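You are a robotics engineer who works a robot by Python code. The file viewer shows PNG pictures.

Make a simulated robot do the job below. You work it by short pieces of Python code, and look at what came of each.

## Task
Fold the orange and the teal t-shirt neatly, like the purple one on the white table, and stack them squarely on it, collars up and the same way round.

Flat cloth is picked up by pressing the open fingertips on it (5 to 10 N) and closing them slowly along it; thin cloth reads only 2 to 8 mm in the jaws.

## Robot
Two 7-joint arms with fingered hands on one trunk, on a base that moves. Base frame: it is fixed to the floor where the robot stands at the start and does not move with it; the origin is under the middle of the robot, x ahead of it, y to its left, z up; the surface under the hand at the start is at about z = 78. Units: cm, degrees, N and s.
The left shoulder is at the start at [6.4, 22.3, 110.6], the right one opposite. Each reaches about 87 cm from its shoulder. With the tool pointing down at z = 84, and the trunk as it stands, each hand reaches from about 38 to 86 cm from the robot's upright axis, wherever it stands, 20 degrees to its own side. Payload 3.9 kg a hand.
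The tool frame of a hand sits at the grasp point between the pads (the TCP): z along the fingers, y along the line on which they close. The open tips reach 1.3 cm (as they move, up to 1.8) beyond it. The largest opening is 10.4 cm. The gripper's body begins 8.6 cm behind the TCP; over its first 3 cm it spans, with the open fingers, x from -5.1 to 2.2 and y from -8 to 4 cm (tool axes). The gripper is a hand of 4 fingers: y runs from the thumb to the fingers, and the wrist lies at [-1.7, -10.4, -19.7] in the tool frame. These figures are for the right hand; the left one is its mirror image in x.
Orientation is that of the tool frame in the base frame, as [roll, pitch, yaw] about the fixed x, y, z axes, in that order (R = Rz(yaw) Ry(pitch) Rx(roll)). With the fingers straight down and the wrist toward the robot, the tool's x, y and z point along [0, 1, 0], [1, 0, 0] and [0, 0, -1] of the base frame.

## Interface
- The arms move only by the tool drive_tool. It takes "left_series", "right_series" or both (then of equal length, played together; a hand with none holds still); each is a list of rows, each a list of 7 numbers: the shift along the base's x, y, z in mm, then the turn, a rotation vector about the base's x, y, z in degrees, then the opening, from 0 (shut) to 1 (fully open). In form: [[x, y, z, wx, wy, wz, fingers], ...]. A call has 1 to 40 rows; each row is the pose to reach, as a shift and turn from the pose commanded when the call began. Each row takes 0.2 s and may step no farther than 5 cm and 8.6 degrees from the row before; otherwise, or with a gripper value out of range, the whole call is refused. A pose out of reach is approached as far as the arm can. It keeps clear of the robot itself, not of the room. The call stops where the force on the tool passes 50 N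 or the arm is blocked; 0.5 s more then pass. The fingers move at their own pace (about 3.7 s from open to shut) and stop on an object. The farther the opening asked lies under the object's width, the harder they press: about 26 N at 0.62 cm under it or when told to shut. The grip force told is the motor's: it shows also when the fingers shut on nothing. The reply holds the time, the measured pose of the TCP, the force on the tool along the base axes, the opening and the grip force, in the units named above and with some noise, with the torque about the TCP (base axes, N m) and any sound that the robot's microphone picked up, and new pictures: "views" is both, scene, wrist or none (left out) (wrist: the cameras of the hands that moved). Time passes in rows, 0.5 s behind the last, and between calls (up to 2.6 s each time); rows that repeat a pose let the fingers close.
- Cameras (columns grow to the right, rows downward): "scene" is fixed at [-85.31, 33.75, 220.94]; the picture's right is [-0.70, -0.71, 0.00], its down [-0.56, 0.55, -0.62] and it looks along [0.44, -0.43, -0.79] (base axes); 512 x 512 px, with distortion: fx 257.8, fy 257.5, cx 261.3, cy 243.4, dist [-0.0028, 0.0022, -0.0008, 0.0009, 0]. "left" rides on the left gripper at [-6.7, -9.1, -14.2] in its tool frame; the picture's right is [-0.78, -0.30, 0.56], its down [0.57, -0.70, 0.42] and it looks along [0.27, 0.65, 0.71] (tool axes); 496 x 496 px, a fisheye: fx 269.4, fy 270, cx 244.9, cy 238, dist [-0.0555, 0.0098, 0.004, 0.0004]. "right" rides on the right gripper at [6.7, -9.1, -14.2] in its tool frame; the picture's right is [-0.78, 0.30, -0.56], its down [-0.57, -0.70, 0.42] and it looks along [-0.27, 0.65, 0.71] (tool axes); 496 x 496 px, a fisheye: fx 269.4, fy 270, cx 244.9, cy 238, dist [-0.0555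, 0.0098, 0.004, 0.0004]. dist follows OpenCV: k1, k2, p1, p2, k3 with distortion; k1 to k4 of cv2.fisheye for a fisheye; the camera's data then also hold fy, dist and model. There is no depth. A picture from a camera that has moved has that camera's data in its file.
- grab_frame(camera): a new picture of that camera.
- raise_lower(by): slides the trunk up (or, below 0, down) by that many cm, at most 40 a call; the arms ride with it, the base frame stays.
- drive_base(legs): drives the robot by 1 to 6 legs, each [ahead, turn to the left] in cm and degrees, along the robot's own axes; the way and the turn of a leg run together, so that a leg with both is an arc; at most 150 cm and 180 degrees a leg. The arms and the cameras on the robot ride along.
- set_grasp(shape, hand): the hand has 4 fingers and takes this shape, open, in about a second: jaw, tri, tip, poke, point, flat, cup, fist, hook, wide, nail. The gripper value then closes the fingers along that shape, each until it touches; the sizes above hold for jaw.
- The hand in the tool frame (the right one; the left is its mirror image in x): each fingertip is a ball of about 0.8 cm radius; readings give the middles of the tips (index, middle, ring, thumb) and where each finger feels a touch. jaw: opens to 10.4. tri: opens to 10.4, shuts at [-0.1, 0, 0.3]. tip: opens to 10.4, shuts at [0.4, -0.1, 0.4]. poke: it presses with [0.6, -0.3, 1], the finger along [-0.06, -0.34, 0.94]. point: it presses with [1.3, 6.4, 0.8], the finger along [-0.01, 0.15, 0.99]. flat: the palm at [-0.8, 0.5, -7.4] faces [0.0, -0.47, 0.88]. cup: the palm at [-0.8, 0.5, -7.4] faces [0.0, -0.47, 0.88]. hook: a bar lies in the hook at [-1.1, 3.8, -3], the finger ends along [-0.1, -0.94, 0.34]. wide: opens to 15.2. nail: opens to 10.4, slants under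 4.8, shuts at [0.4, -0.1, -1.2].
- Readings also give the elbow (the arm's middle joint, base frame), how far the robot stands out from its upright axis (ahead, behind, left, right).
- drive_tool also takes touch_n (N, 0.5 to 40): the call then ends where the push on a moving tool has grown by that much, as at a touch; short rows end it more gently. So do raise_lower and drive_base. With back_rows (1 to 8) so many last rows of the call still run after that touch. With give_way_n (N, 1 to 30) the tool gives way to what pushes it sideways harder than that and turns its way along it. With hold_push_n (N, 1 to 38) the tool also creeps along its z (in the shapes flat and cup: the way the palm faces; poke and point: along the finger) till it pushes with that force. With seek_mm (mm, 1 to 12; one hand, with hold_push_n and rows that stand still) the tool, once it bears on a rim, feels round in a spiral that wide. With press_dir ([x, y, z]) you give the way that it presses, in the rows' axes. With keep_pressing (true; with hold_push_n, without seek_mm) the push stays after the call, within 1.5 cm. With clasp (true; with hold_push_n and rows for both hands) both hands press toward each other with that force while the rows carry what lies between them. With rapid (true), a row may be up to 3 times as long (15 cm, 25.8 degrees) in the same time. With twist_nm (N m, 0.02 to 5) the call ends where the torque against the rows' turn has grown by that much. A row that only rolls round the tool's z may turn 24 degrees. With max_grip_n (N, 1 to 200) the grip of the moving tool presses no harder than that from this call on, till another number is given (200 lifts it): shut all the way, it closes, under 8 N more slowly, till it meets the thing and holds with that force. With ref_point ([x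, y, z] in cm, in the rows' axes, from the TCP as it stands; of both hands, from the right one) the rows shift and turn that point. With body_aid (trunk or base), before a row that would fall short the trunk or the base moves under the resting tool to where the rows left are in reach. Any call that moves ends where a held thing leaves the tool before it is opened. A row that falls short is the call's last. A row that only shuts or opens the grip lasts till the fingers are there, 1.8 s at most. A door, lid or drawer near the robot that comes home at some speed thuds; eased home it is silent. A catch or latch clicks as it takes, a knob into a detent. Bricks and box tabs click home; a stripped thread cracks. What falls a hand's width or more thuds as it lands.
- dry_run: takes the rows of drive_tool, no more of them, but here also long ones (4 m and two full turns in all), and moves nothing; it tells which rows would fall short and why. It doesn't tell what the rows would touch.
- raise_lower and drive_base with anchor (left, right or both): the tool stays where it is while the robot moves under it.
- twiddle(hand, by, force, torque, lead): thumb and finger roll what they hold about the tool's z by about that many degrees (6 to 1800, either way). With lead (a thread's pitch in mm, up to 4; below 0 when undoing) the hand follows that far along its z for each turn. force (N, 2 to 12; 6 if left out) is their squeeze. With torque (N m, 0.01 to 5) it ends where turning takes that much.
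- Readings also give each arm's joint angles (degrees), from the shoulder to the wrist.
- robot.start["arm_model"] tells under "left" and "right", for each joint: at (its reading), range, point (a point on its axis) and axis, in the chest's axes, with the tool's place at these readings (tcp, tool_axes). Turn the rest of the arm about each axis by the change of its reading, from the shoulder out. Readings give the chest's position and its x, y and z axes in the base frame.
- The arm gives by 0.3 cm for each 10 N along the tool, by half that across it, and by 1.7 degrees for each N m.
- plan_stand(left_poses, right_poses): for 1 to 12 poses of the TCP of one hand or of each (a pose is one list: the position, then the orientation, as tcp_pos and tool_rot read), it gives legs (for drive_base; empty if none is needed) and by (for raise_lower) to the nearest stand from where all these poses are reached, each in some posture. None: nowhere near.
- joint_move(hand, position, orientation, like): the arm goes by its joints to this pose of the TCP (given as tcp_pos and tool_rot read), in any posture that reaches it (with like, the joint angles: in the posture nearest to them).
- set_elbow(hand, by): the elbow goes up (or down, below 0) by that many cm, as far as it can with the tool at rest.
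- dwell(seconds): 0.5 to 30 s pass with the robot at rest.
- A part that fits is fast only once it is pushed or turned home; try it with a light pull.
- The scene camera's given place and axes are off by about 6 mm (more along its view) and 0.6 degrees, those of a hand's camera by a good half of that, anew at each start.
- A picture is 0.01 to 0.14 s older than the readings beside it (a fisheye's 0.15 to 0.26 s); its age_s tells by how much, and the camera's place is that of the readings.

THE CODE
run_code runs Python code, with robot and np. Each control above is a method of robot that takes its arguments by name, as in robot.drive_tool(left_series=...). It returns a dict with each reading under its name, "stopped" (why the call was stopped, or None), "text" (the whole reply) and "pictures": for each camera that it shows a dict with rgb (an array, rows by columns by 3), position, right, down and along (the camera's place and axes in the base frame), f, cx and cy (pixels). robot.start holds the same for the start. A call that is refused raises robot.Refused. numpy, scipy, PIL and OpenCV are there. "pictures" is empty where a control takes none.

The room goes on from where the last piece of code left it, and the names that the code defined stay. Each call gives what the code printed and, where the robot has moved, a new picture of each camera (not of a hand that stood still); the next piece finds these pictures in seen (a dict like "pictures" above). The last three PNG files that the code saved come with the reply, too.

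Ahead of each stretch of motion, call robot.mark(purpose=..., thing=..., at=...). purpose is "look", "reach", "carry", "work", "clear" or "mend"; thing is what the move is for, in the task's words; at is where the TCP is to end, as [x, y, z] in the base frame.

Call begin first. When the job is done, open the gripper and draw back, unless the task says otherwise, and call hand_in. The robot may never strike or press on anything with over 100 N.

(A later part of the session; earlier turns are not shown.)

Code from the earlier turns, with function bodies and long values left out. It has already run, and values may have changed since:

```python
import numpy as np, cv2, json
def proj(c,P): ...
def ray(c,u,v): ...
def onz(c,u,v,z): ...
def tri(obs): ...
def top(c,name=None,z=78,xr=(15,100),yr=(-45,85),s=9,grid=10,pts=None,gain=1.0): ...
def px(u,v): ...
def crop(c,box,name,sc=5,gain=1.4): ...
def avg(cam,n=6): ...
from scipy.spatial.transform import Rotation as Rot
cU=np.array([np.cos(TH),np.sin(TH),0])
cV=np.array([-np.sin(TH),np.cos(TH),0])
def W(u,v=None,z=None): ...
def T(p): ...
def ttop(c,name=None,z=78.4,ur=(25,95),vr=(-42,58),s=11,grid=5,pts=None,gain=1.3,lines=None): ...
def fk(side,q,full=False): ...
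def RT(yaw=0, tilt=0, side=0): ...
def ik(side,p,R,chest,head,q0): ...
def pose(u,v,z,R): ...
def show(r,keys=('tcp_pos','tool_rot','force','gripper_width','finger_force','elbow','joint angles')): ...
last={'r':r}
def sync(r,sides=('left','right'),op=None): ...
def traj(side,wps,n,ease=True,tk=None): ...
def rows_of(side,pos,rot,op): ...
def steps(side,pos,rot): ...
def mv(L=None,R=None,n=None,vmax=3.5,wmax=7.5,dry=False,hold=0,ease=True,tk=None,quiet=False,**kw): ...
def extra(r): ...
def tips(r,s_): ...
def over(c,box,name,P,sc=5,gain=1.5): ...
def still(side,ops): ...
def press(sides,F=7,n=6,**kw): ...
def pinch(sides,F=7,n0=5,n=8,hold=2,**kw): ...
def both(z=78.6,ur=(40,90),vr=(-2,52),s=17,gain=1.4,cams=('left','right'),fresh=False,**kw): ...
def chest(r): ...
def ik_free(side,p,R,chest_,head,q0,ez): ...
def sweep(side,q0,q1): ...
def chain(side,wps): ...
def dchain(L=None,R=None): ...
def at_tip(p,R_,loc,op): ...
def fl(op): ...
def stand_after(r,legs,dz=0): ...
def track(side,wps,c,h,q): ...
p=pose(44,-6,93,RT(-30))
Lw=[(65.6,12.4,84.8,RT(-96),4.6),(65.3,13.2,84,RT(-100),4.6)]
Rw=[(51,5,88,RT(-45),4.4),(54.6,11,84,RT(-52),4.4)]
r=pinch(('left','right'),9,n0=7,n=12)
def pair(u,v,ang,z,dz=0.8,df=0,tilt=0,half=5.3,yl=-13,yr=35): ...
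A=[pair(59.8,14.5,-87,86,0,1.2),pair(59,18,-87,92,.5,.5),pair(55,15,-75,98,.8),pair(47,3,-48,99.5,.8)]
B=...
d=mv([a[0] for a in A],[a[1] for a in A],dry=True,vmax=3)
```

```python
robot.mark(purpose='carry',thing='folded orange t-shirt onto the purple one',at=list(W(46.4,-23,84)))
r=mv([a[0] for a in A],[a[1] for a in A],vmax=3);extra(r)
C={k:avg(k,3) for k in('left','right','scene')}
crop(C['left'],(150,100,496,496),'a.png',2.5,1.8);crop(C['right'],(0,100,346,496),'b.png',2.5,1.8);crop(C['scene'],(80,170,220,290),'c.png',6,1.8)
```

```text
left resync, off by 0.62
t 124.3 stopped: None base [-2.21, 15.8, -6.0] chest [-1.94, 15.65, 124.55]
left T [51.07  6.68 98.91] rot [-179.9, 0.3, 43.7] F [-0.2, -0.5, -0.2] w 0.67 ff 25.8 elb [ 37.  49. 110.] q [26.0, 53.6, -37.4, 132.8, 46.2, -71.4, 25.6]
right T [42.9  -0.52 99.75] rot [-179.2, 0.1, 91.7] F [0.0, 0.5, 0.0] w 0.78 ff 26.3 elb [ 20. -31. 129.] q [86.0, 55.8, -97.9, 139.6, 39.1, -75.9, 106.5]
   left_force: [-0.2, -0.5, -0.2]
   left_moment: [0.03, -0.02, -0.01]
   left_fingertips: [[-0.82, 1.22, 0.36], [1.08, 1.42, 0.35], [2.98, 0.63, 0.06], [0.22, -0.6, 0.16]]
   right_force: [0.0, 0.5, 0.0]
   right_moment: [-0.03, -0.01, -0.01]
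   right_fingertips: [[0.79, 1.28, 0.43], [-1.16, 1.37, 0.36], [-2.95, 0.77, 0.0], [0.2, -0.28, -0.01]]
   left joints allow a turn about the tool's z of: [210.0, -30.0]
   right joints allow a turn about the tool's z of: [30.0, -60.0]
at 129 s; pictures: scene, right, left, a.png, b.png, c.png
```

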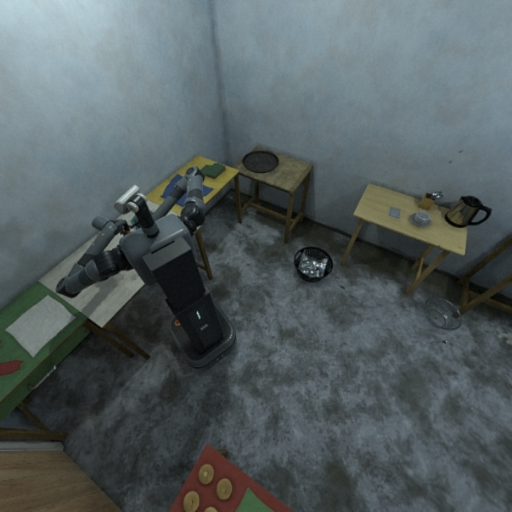

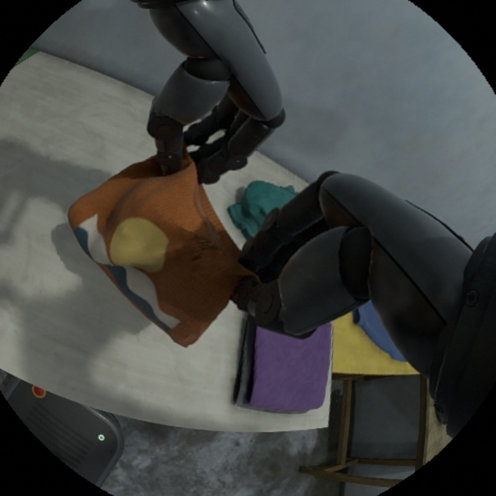

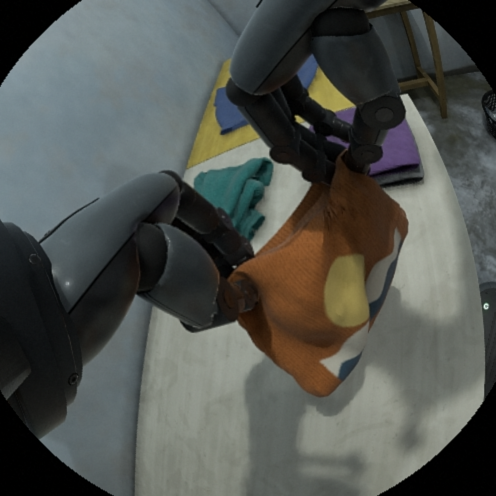

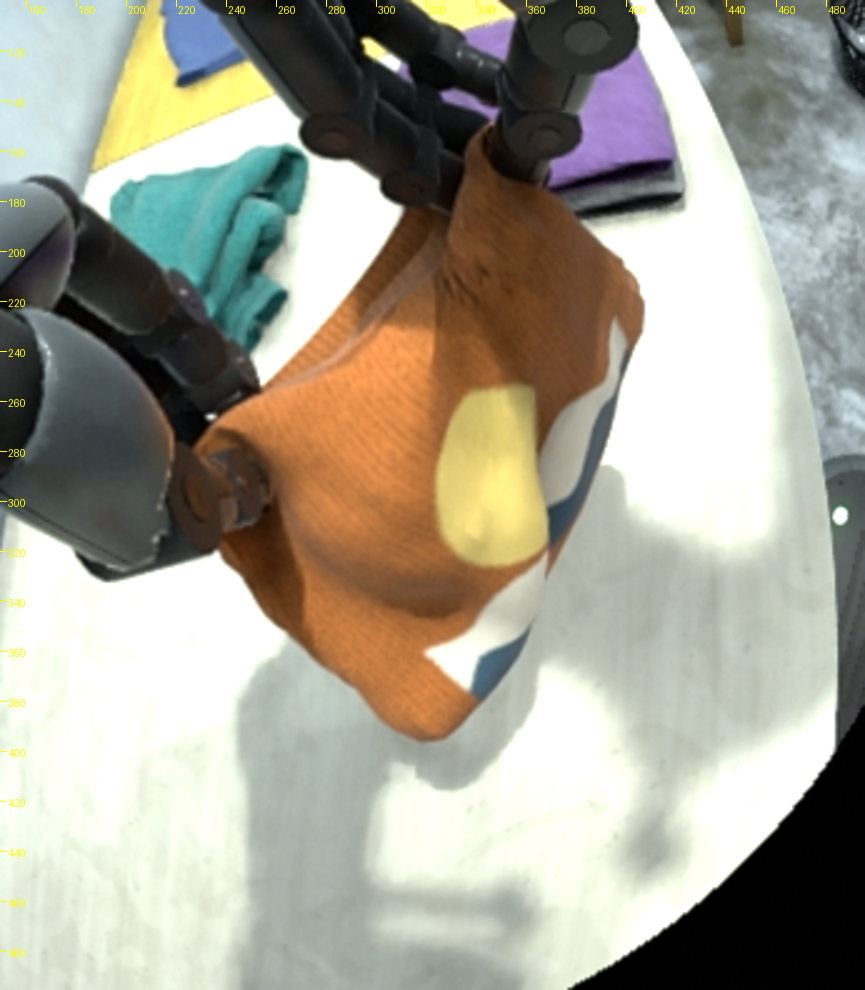

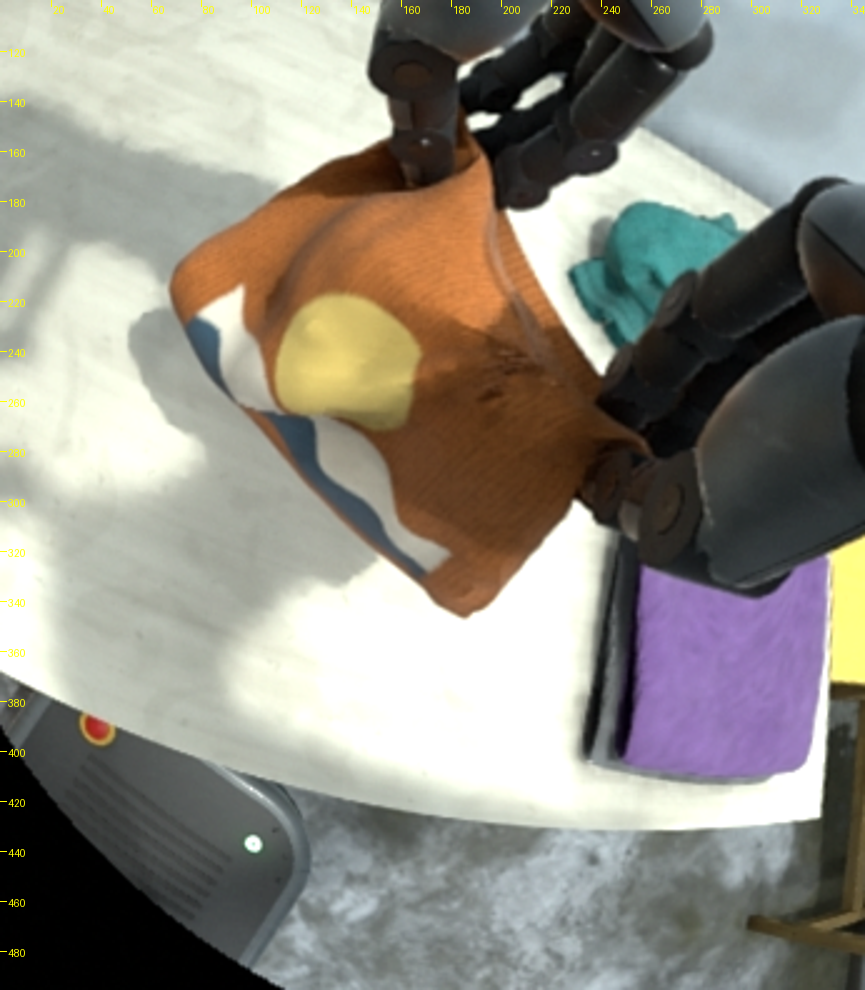

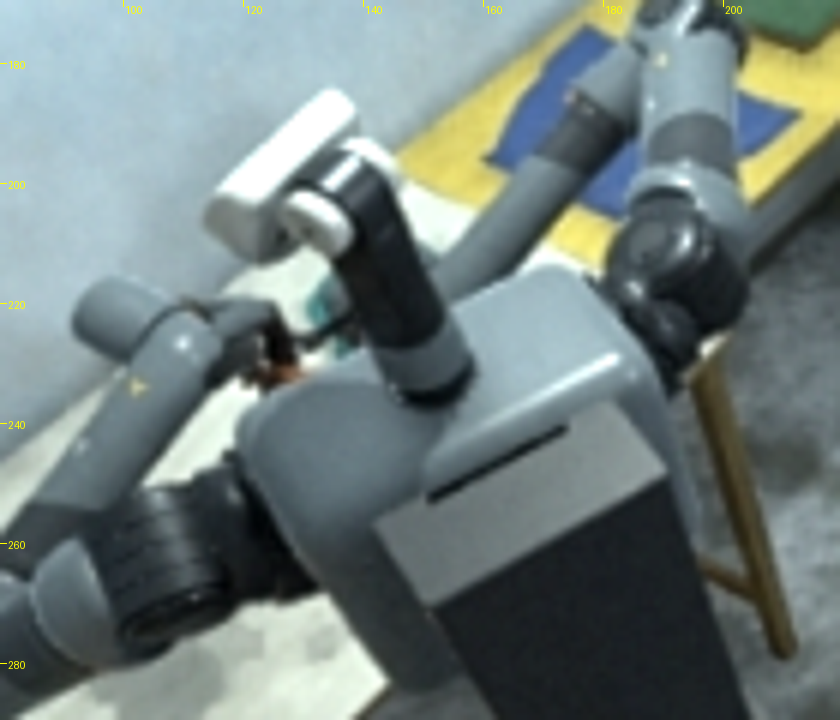

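```python
def rel(P,c,ang):
    a=np.radians(ang);q=T(P)-np.array(c);return np.round([q[0]*np.cos(a)+q[1]*np.sin(a),-q[0]*np.sin(a)+q[1]*np.cos(a),q[2]],1)
for nm,a,b in [('Lcorner',(320,394),(69,211)),('Rcorner',(404,217),(186,344)),('printL',(319,361),(96,213)),('printR',(395,227),(180,321))]:
    P,e=tri([(C['left'],*a),(C['right'],*b)]);print(nm,np.round(T(P),1),rel(P,(47,3,99.3),-48),e)
ttop(C['right'],'a.png',z=81.5,ur=(28,60),vr=(-40,-5),s=26,gain=1.5)
```

```text
Lcorner [47.7 14.  90.9] [-7.7  7.9 -8.4] [array([1. , 1.5]), array([ 1.5, -0.3])]
Rcorner [39.8 -0.2 92.4] [-2.4 -7.5 -6.9] [array([2.1, 1.9]), array([ 2.5, -1.3])]
printL [47.3 11.1 93.6] [-5.8  5.6 -5.7] [array([0.5, 0.8]), array([ 0.8, -0.2])]
printR [40.9  1.7 94.8] [-3.1 -5.4 -4.5] [array([0.5, 0.5]), array([ 0.6, -0.3])]
at 129 s; pictures: a.png
```

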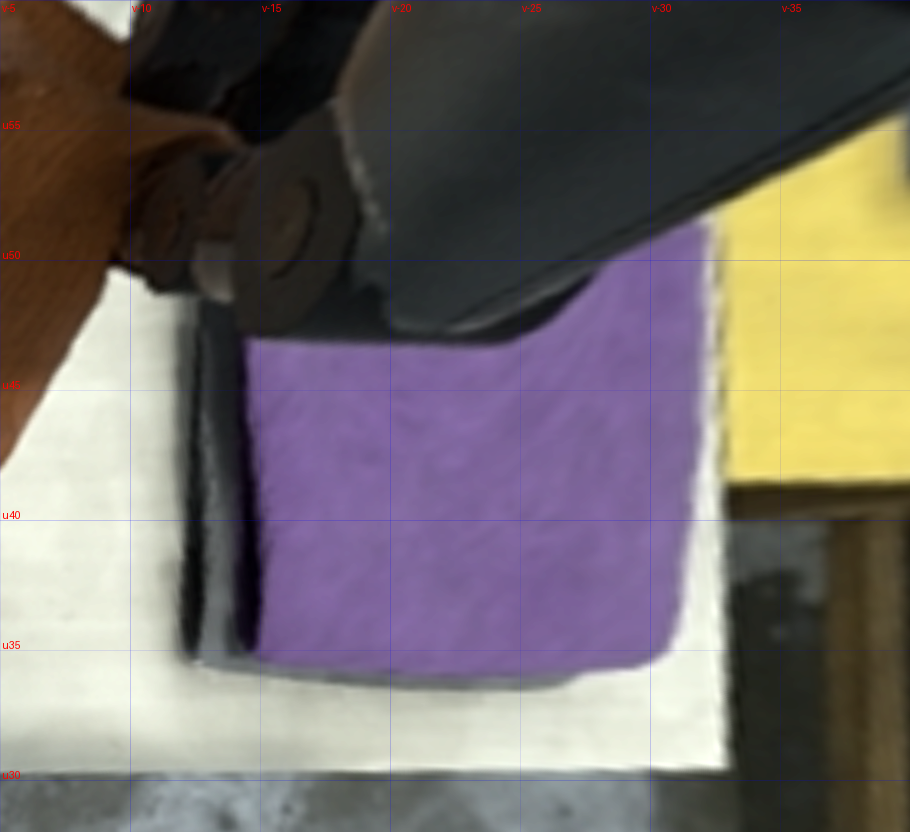

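```python
crop(C['left'],(300,190,430,410),'a.png',4.5,1.8);crop(C['right'],(55,190,215,360),'b.png',5.5,1.8)
for nm,a,b in [('blueL',(339,380),(74,229)),('blueR',(401,240),(170,330))]:
    P,e=tri([(C['left'],*a),(C['right'],*b)]);print(nm,np.round(T(P),1),rel(P,(47,3,99.3),-48),e)
print(rel(C['left']['position'],(47,3,99.3),-48),rel(C['right']['position'],(47,3,99.3),-48))
```

```text
blueL [46.2 12.7 91. ] [-7.8  5.9 -8.3] [array([0.7, 1.1]), array([ 1.1, -0.2])]
blueR [40.6  1.5 91.9] [-3.2 -5.8 -7.4] [array([0.4, 0.5]), array([ 0.6, -0.3])]
[-10.4   1.   13.8] [-11.2  -5.   14.8]
at 129 s; pictures: a.png, b.png
```

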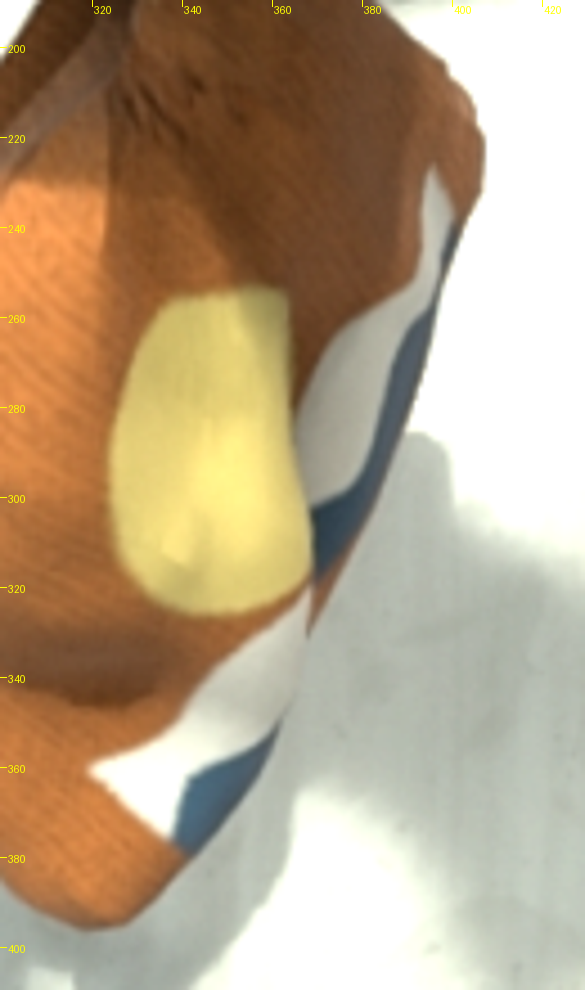

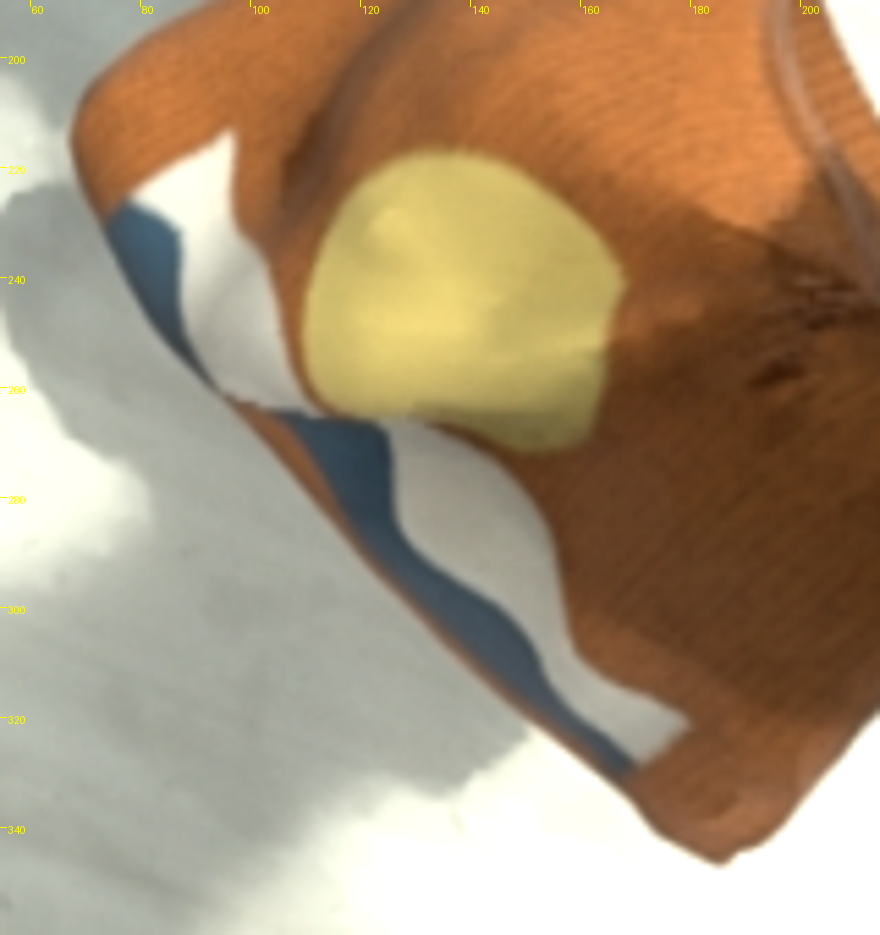

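```python
B=[pair(39.5,-11,-22,98,.8,0,-5),pair(36.5,-21.5,-3,95.5,.6,0,-12),pair(39,-23,0,91,.4,.4,-16),pair(43,-23,0,87.6,0,1.0,-12),pair(45.6,-23,0,85,-.4,1.4,-6)]
Lw=[a[0] for a in B];Rw=[a[1] for a in B]
d=mv(Lw,Rw,dry=True,vmax=3,tk=[0,.27,.5,.68,.85,1])
if 'every row' in d['text']:
    r=mv(Lw,Rw,vmax=3,tk=[0,.27,.5,.68,.85,1]);extra(r)
    C=both(z=82.3,ur=(26,60),vr=(-40,-5),s=26,gain=1.7,lines=[[(34.4,-14.4),(52.3,-13.9),(54,-17.7),(54,-27.2),(51.7,-31.6),(34.5,-30.4),(34.4,-14.4)]])
```

```text
rows 26 [[2.9, 4.3], [2.9, 4.3]] every row is in reach
left fingertips at the last pose, as now bent (base frame): [[49.1, -6.4, 84.5], [49.2, -4.5, 84.5], [48.5, -2.6, 84.8], [47.3, -5.4, 85.0]]
right fingertips at the last pose, as now bent (base frame): [[52.1, -13.9, 83.6], [53.5, -15.2, 83.5], [54.6, -16.8, 83.8], [51.5, -15.5, 84.1]]
t 138.2 stopped: None base [-2.21, 15.8, -6.0] chest [-2.01, 15.61, 124.65]
left T [ 44.8  -17.73  85.12] rot [-173.9, 1.3, 92.2] F [-0.9, -0.3, 2.4] w 0.49 ff 26.3 elb [ 39.  21. 109.] q [57.8, 5.8, -80.0, 79.0, 25.9, -83.0, 97.7]
right T [ 46.11 -28.31  84.17] rot [-174.6, -3.5, 139.9] F [-0.6, 0.5, 1.5] w 0.75 ff 26.0 elb [  6. -32. 109.] q [25.5, 52.8, -33.2, 92.9, 76.5, -61.7, -30.8]
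   left_force: [-0.9, -0.3, 2.4]
   left_moment: [-0.01, 0.03, 0.0]
   left_fingertips: [[-0.78, 1.0, 0.36], [1.08, 1.36, 0.48], [3.01, 0.58, 0.15], [0.42, -0.62, 0.11]]
   right_force: [-0.6, 0.5, 1.5]
   right_moment: [-0.03, 0.01, -0.02]
   right_fingertips: [[0.8, 1.42, 0.36], [-1.08, 1.23, 0.41], [-2.95, 0.77, 0.0], [0.2, -0.28, -0.01]]
   left joints allow a turn about the tool's z of: [80.0, -40.0]
   right joints allow a turn about the tool's z of: [20.0, -90.0]
at 142 s; pictures: scene, right, left, a.png, b.png
```

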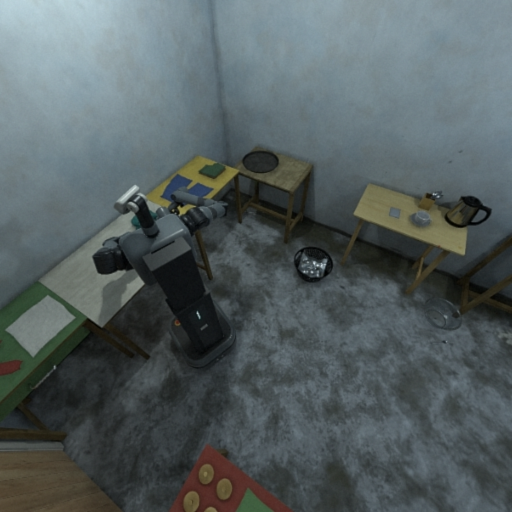

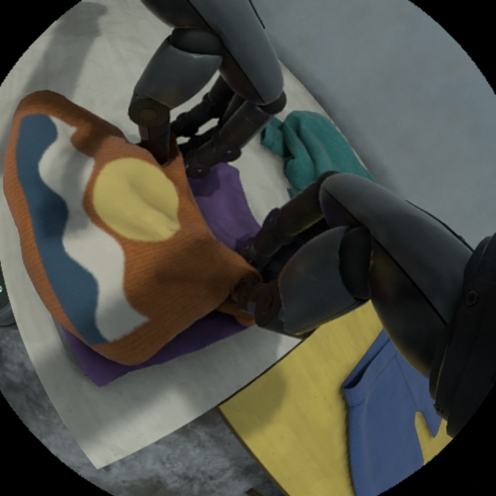

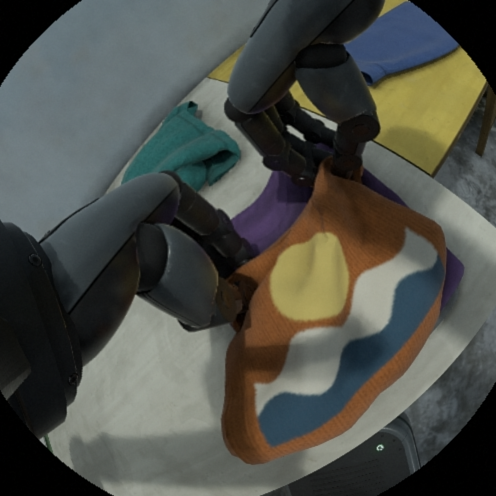

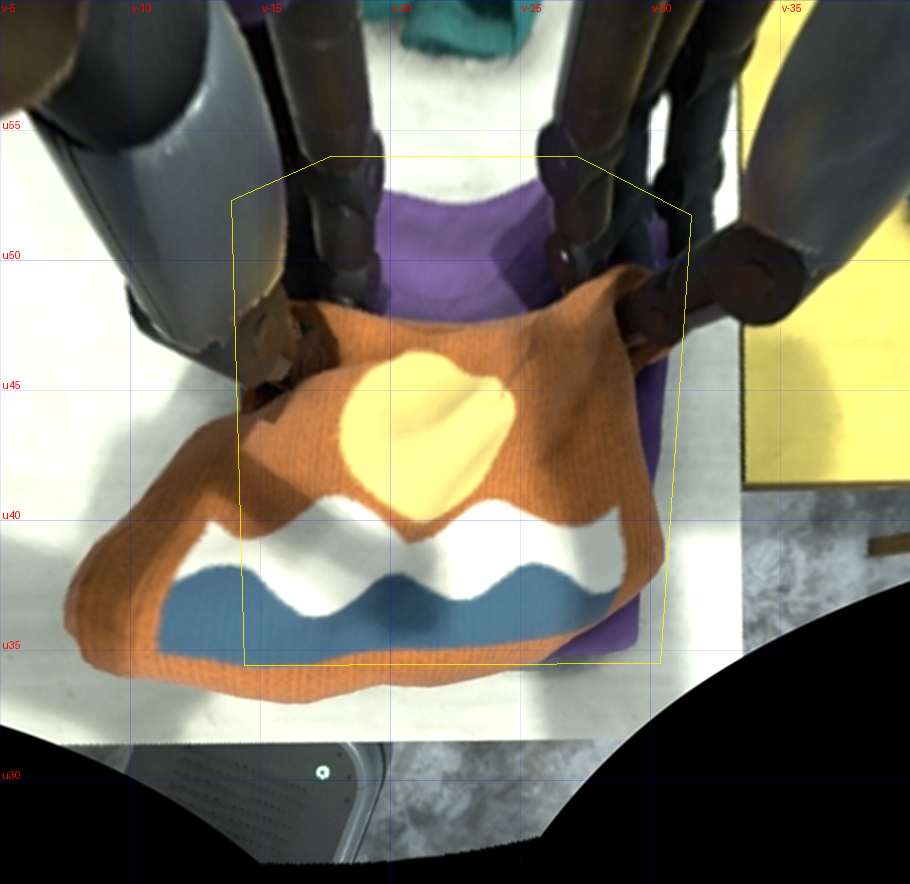

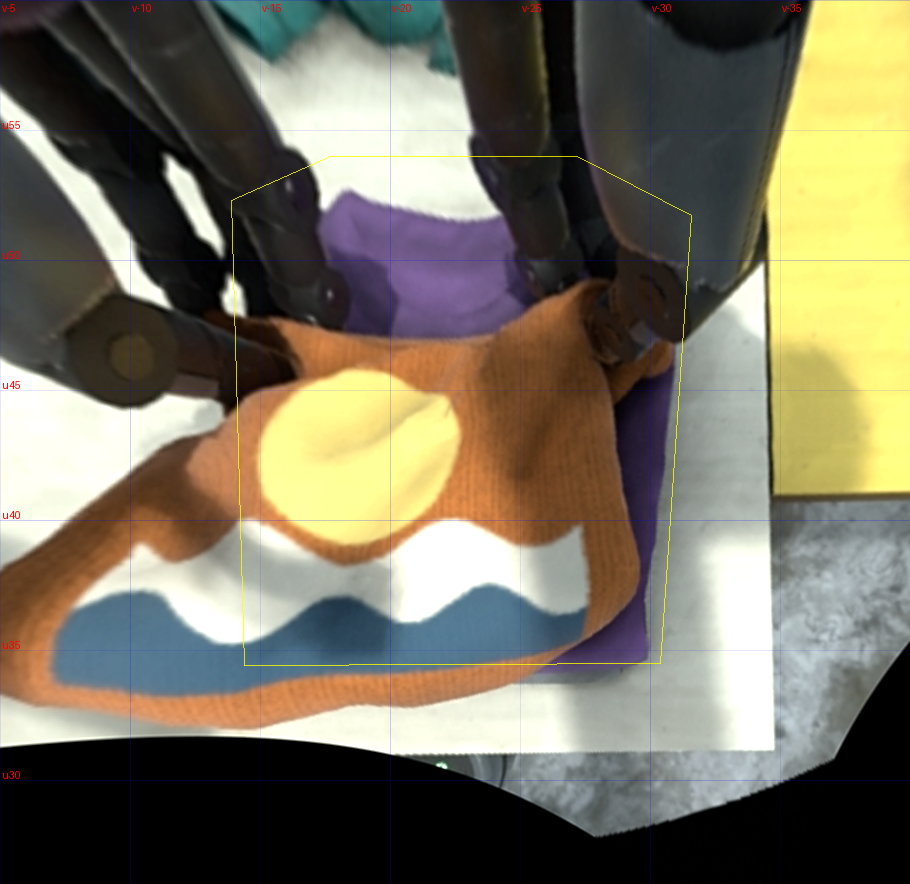

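```python
def tt(c,u,v,z): return proj(c,W(u,v,z))
def tri2(C,a,b,z):
    P,e=tri([(C['left'],*tt(C['left'],*a,z)),(C['right'],*tt(C['right'],*b,z))]);return np.round(T(P),1),np.round(np.abs(e).max(),1)
for nm,a,b in [('blueL',(35,-11.1),(33.8,-7.1)),('whiteL',(39.9,-13.1),(39,-10.4)),('whiteR',(40.5,-28.8),(39.8,-27.3)),('sunbot',(40,-21.1),(39.1,-18.5)),('bluepeak',(37.9,-20.3),(37,-17.9)),('purple corner',(35.3,-29.4),(34.7,-29.8))]:
    print(nm,tri2(C,a,b,82.3))
print(T(C['left']['position']),T(C['right']['position']))
crop(C['left'],(200,110,480,480),'a.png',2.8,2.0);crop(C['right'],(0,70,330,400),'b.png',3,2.0);SCc=avg('scene',5);crop(SCc,(150,185,220,245),'c.png',12,2)
```

```text
blueL (array([ 35.2, -15.5,  89.3]), np.float64(4.1))
whiteL (array([ 38.4, -16.1,  88. ]), np.float64(3.8))
whiteR (array([ 39.3, -27.4,  86.2]), np.float64(3.8))
sunbot (array([ 38.5, -21.5,  87.9]), np.float64(4.3))
bluepeak (array([ 37.1, -20.9,  87.6]), np.float64(4.2))
purple corner (array([ 34.9, -29.8,  81.5]), np.float64(3.7))
[ 36.06761436 -22.30411833 100.31      ] [ 36.51778316 -28.0014377   99.58      ]
at 143 s; pictures: a.png, b.png, c.png
```

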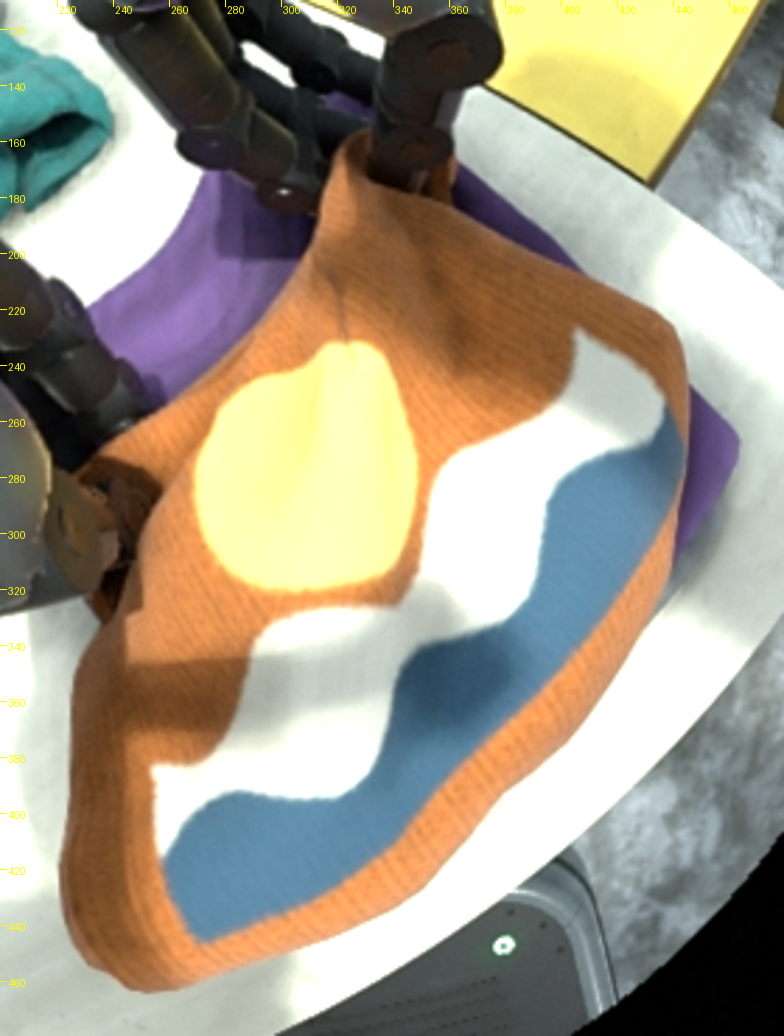

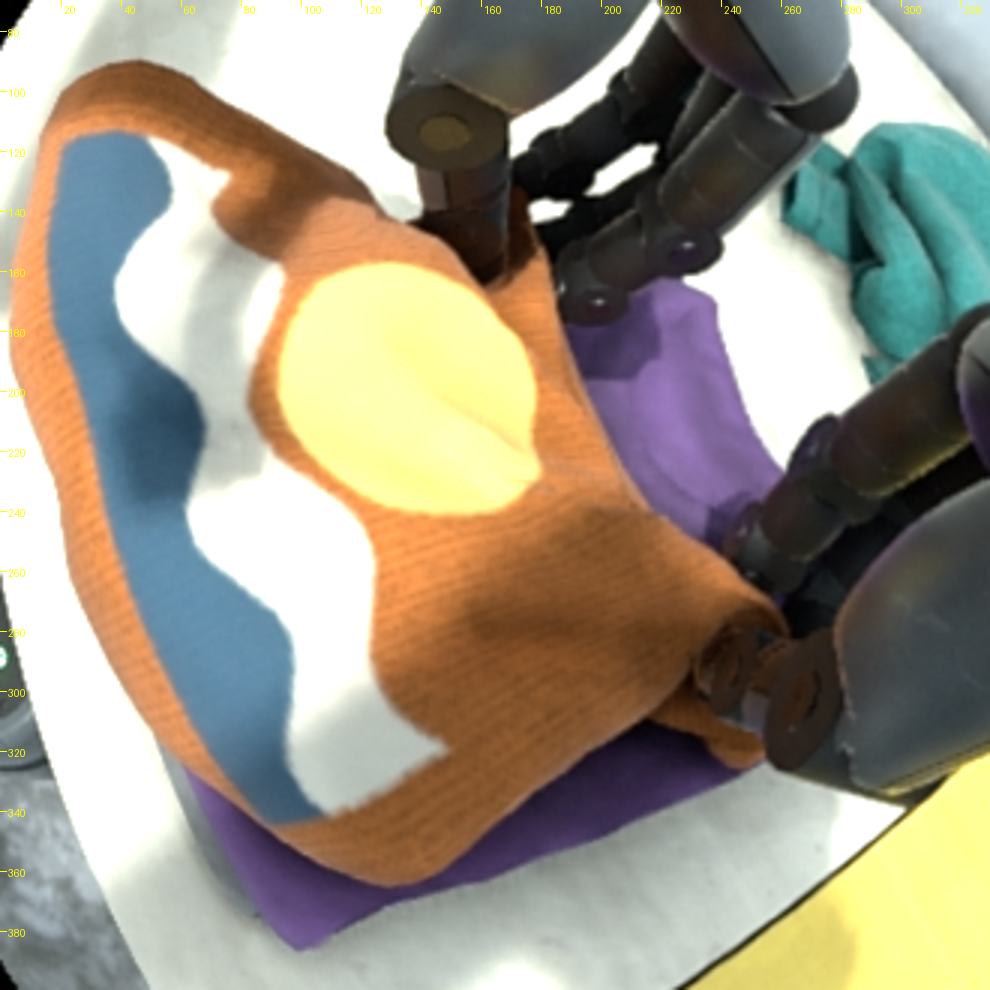

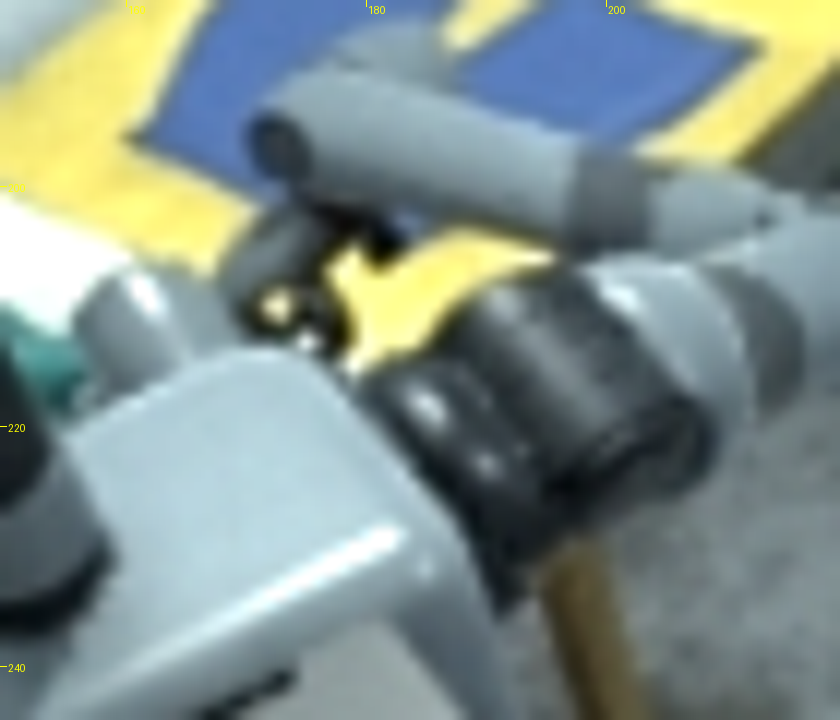

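```python
B=[pair(45.5,-23,0,88.5,-.3,1.2,5),pair(46.5,-23,0,91.5,0,1.0,28)]
Lw=[a[0] for a in B];Rw=[a[1] for a in B]
d=mv(Lw,Rw,dry=True,n=9)
if 'every row' in d['text']:
    robot.mark(purpose='mend',thing='orange t-shirt, tucked collar end',at=list(W(46.5,-23,91.5)))
    r=mv(Lw,Rw,n=9);extra(r)
    C={k:avg(k,3) for k in('left','right')}
    crop(C['left'],(150,100,496,496),'a.png',2.5,1.8);crop(C['right'],(0,100,346,496),'b.png',2.5,1.8)
```

```text
rows 9 [[0.9, 6.3], [1.0, 6.3]] every row is in reach
left fingertips at the last pose, as now bent (base frame): [[50.1, -6.1, 91.5], [50.4, -4.2, 91.8], [49.3, -2.3, 92.0], [48.4, -4.9, 91.2]]
right fingertips at the last pose, as now bent (base frame): [[53.0, -13.6, 90.9], [54.2, -15.0, 91.4], [55.0, -16.7, 92.1], [52.3, -15.3, 90.8]]
t 145.1 stopped: None base [-2.21, 15.8, -6.0] chest [-1.94, 15.6, 124.55]
left T [ 45.96 -17.75  91.48] rot [152.5, -6.2, 93.8] F [0.1, -0.5, -0.3] w 0.32 ff 26.9 elb [ 39.  18. 112.] q [65.3, 2.5, -95.0, 81.3, 4.9, -99.2, 109.4]
right T [ 46.84 -28.3   91.  ] rot [157.1, 15.6, 136.4] F [-0.6, 0.3, 0.0] w 0.61 ff 25.3 elb [ -4. -31. 108.] q [2.7, 57.1, -15.7, 111.6, 80.8, -34.3, -47.5]
   left_force: [0.1, -0.5, -0.3]
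   left_moment: [0.02, 0.01, 0.01]
   left_fingertips: [[-0.81, 1.12, 0.41], [1.08, 1.36, 0.48], [3.01, 0.58, 0.15], [0.42, -0.52, 0.08]]
   right_force: [-0.6, 0.3, 0.0]
   right_moment: [0.02, -0.03, -0.02]
   right_fingertips: [[0.86, 1.44, 0.48], [-1.08, 1.25, 0.44], [-2.99, 0.55, -0.06], [0.2, -0.28, -0.01]]
   left joints allow a turn about the tool's z of: [110.0, -30.0]
   right joints allow a turn about the tool's z of: [20.0, -200.0]
at 148 s; pictures: scene, right, left, a.png, b.png
```

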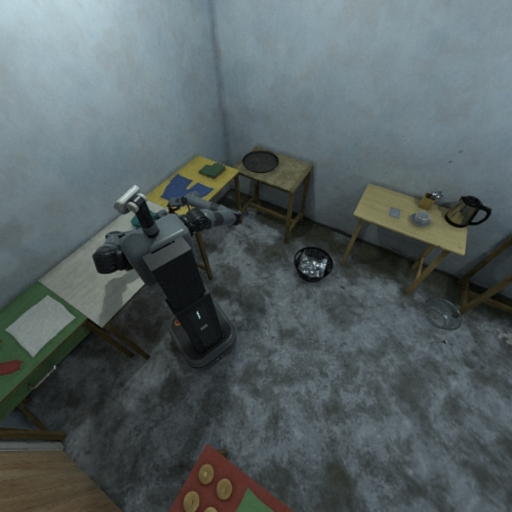

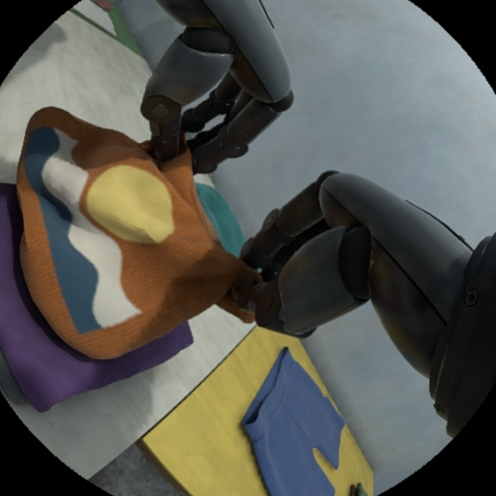

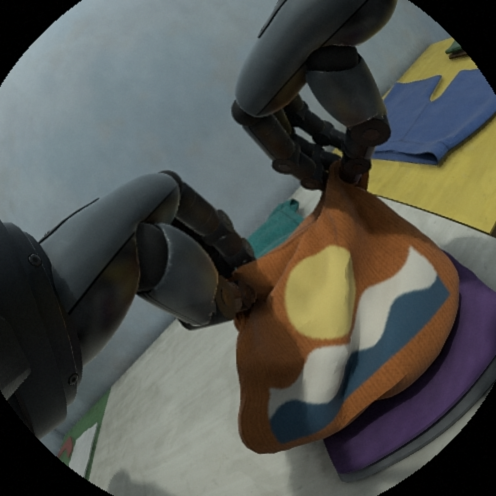

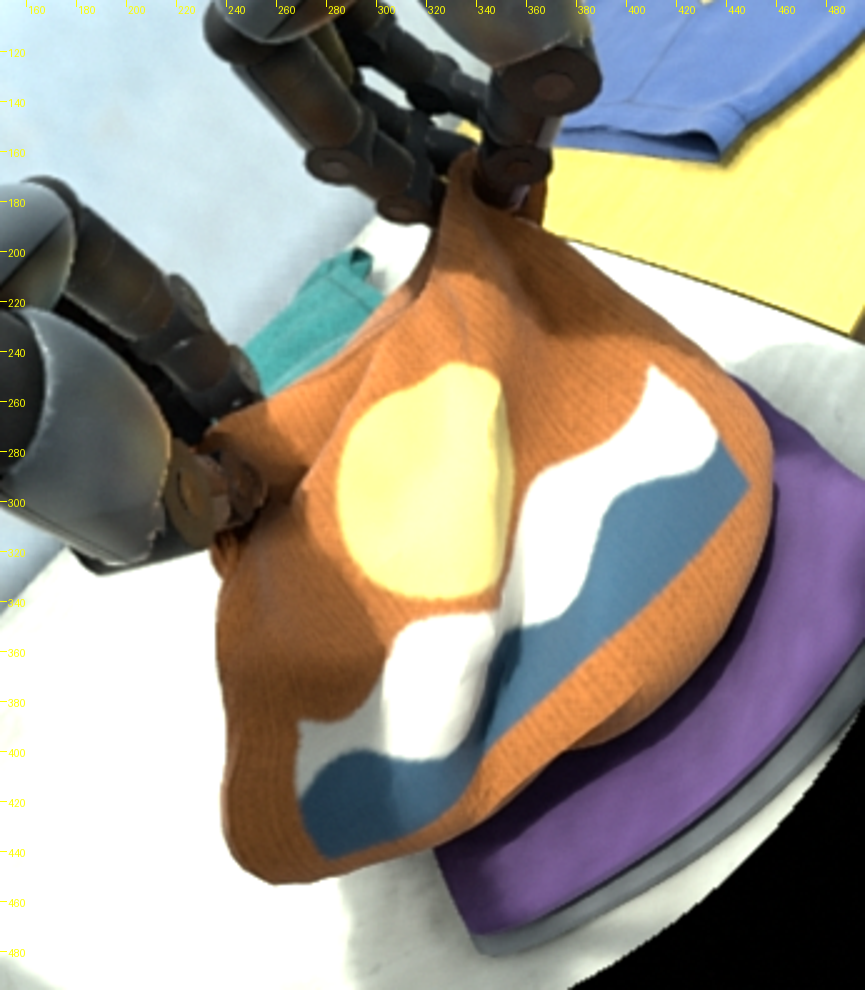

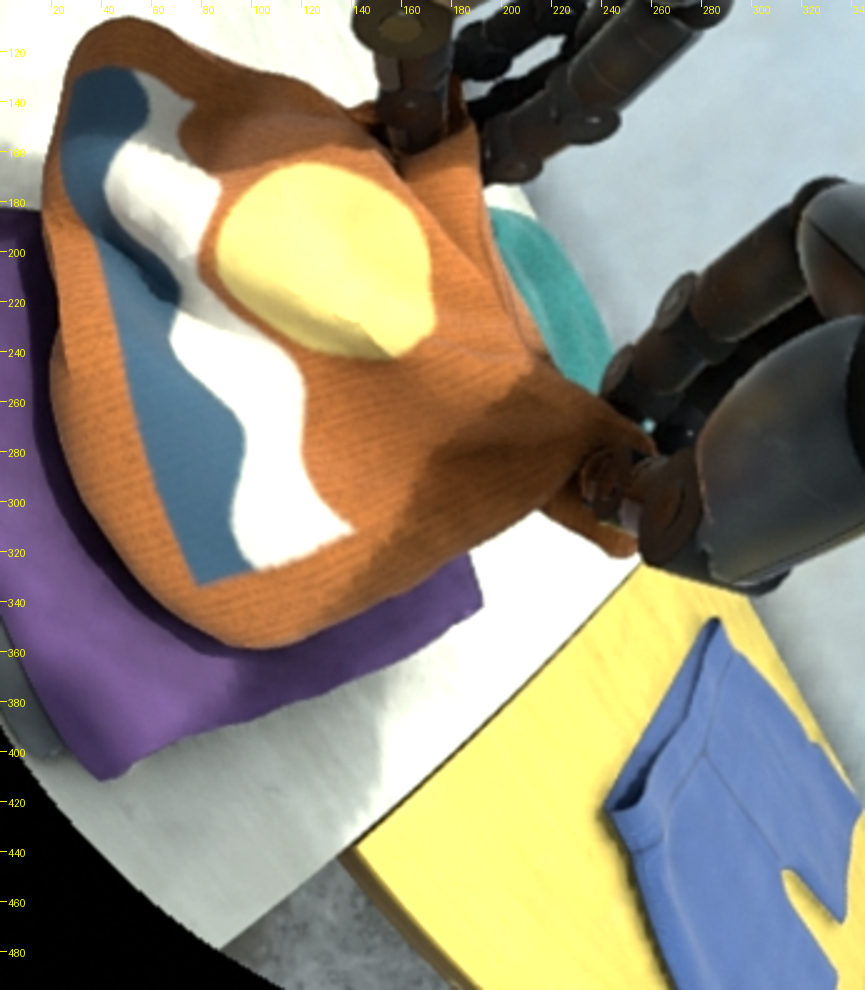

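```python
def t2(C,a,b):
    P,e=tri([(C['left'],*a),(C['right'],*b)]);return np.round(T(P),1),np.round(np.abs(e).max(),1)
for nm,a,b in [('blueL',(282,442),(34,127)),('whiteL',(269,388),(77,139)),('whiteR',(411,246),(140,312)),('blueR',(448,293),(79,333)),('bulge cusp',(374,399),(24,232)),('ridge R',(337,160),(258,275))]:
    print(nm,t2(C,a,b))
print('contact line on purple top')
for uv in [(380,399),(410,385),(435,360),(452,330),(459,290)]: print(np.round(T(onz(C['left'],*uv,82)),1))
for uv in [(20,260),(35,305),(60,340),(95,358),(130,352),(180,325)]: print(np.round(T(onz(C['right'],*uv,82)),1))
print(T(C['left']['position']),T(C['right']['position']))
SCc=avg('scene',5);crop(SCc,(140,175,220,245),'c.png',12,2)
print(proj(SCc,W(40,-22,85)),proj(SCc,W(50,-22,85)))
```

```text
blueL (array([ 36.1, -15.4,  88.5]), np.float64(2.8))
whiteL (array([ 39.2, -16.1,  89.1]), np.float64(4.5))
whiteR (array([ 40.4, -26.9,  88.2]), np.float64(4.5))
blueR (array([ 37.8, -26.6,  85.7]), np.float64(5.2))
bulge cusp (array([ 37.2, -19.5,  83.8]), np.float64(6.0))
ridge R (array([ 45.1, -27.9,  93.2]), np.float64(3.4))
contact line on purple top
[ 38.3 -19.3  82. ]
[ 37.5 -21.4  82. ]
[ 37.5 -23.7  82. ]
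[ 38.1 -25.9  82. ]
[ 39.8 -28.5  82. ]
[ 36.7 -20.7  82. ]
[ 36.9 -23.8  82. ]
[ 37.8 -26.3  82. ]
[ 39.8 -28.2  82. ]
[ 43.  -28.9  82. ]
[ 50.  -28.8  82. ]
[ 30.09758966 -22.34024388  99.11      ] [ 30.30164333 -27.95138121  98.41      ]
[178.60669481 224.26396074] [168.13469959 219.05015044]
at 149 s; pictures: c.png
```

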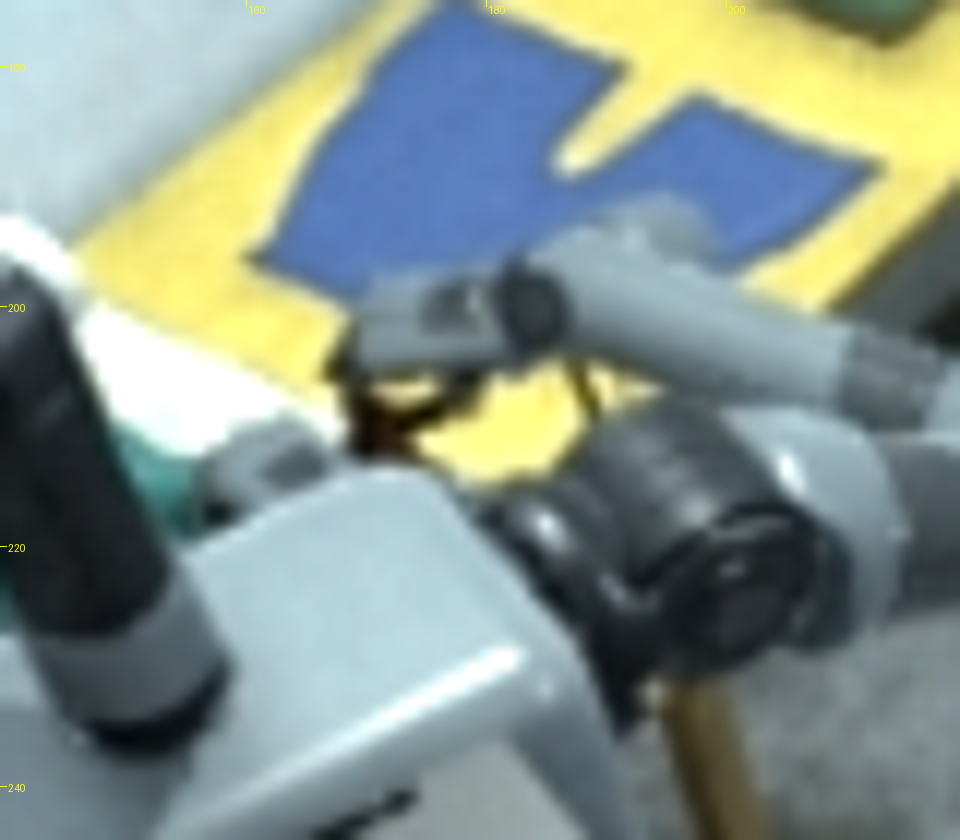

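```python
B=[pair(45.2,-23.2,0,88.3,-.4,1.2,28)]
r=mv([B[0][0]],[B[0][1]],n=5,quiet=True);show(r)
robot.mark(purpose='clear',thing='orange t-shirt on the stack',at=list(W(46,-23,96)))
Lo=B[0][0];Ro=B[0][1]
r=mv([(Lo[0]+1.5,Lo[1]+.2,Lo[2]+.7,None,5),(Lo[0]+2,Lo[1]+2,Lo[2]+4,RT(-15,15),6),(Lo[0]+1,Lo[1]+6,97,RT(-15,-5),6)],[(Ro[0]+1.3,Ro[1],Ro[2]+.7,None,5),(Ro[0]+2,Ro[1]-2,Ro[2]+4,RT(33,15),6),(Ro[0]+1,Ro[1]-6,97,RT(30,-5),6)],n=20,tk=[0,.5,.72,1],ease=False)
PUR=[[(34.4,-14.4),(52.3,-13.9),(54,-17.7),(54,-27.2),(51.7,-31.6),(34.5,-30.4),(34.4,-14.4)]]
C=both(z=83.5,ur=(26,62),vr=(-40,-5),s=26,gain=1.5,lines=PUR)
```

```text
t 150.1 stopped: None base [-2.21, 15.8, -6.0] chest [-1.95, 15.62, 124.55]
left T [ 44.57 -17.89  88.31] rot [152.6, -6.1, 93.8] F [0.6, -0.5, 0.3] w 0.29 ff 25.7 elb [ 37.  18. 110.] q [62.5, -0.7, -97.8, 76.7, 3.4, -97.8, 111.8]
right T [ 45.68 -28.47  87.36] rot [157.1, 15.5, 136.5] F [-0.5, 0.6, 0.3] w 0.61 ff 25.8 elb [ -5. -31. 107.] q [0.7, 55.1, -16.7, 108.7, 83.5, -32.5, -54.2]
t 155.6 stopped: None base [-2.21, 15.8, -6.0] chest [-1.96, 15.6, 124.59]
left T [ 45.57 -11.93  97.04] rot [-175.1, 0.0, 90.0] F [0.1, 0.0, 0.0] w 5.92 ff 0.1 elb [ 43.  26. 113.] q [61.4, 20.0, -71.2, 104.6, 31.9, -98.2, 94.1]
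right T [ 46.64 -34.42  96.46] rot [-174.6, 0.2, 134.8] F [-0.2, 0.3, -0.2] w 6.03 ff 0.1 elb [  5. -35. 115.] q [30.4, 63.9, -26.0, 97.7, 82.9, -68.4, -25.1]
at 156 s; pictures: scene, right, left, a.png, b.png
```

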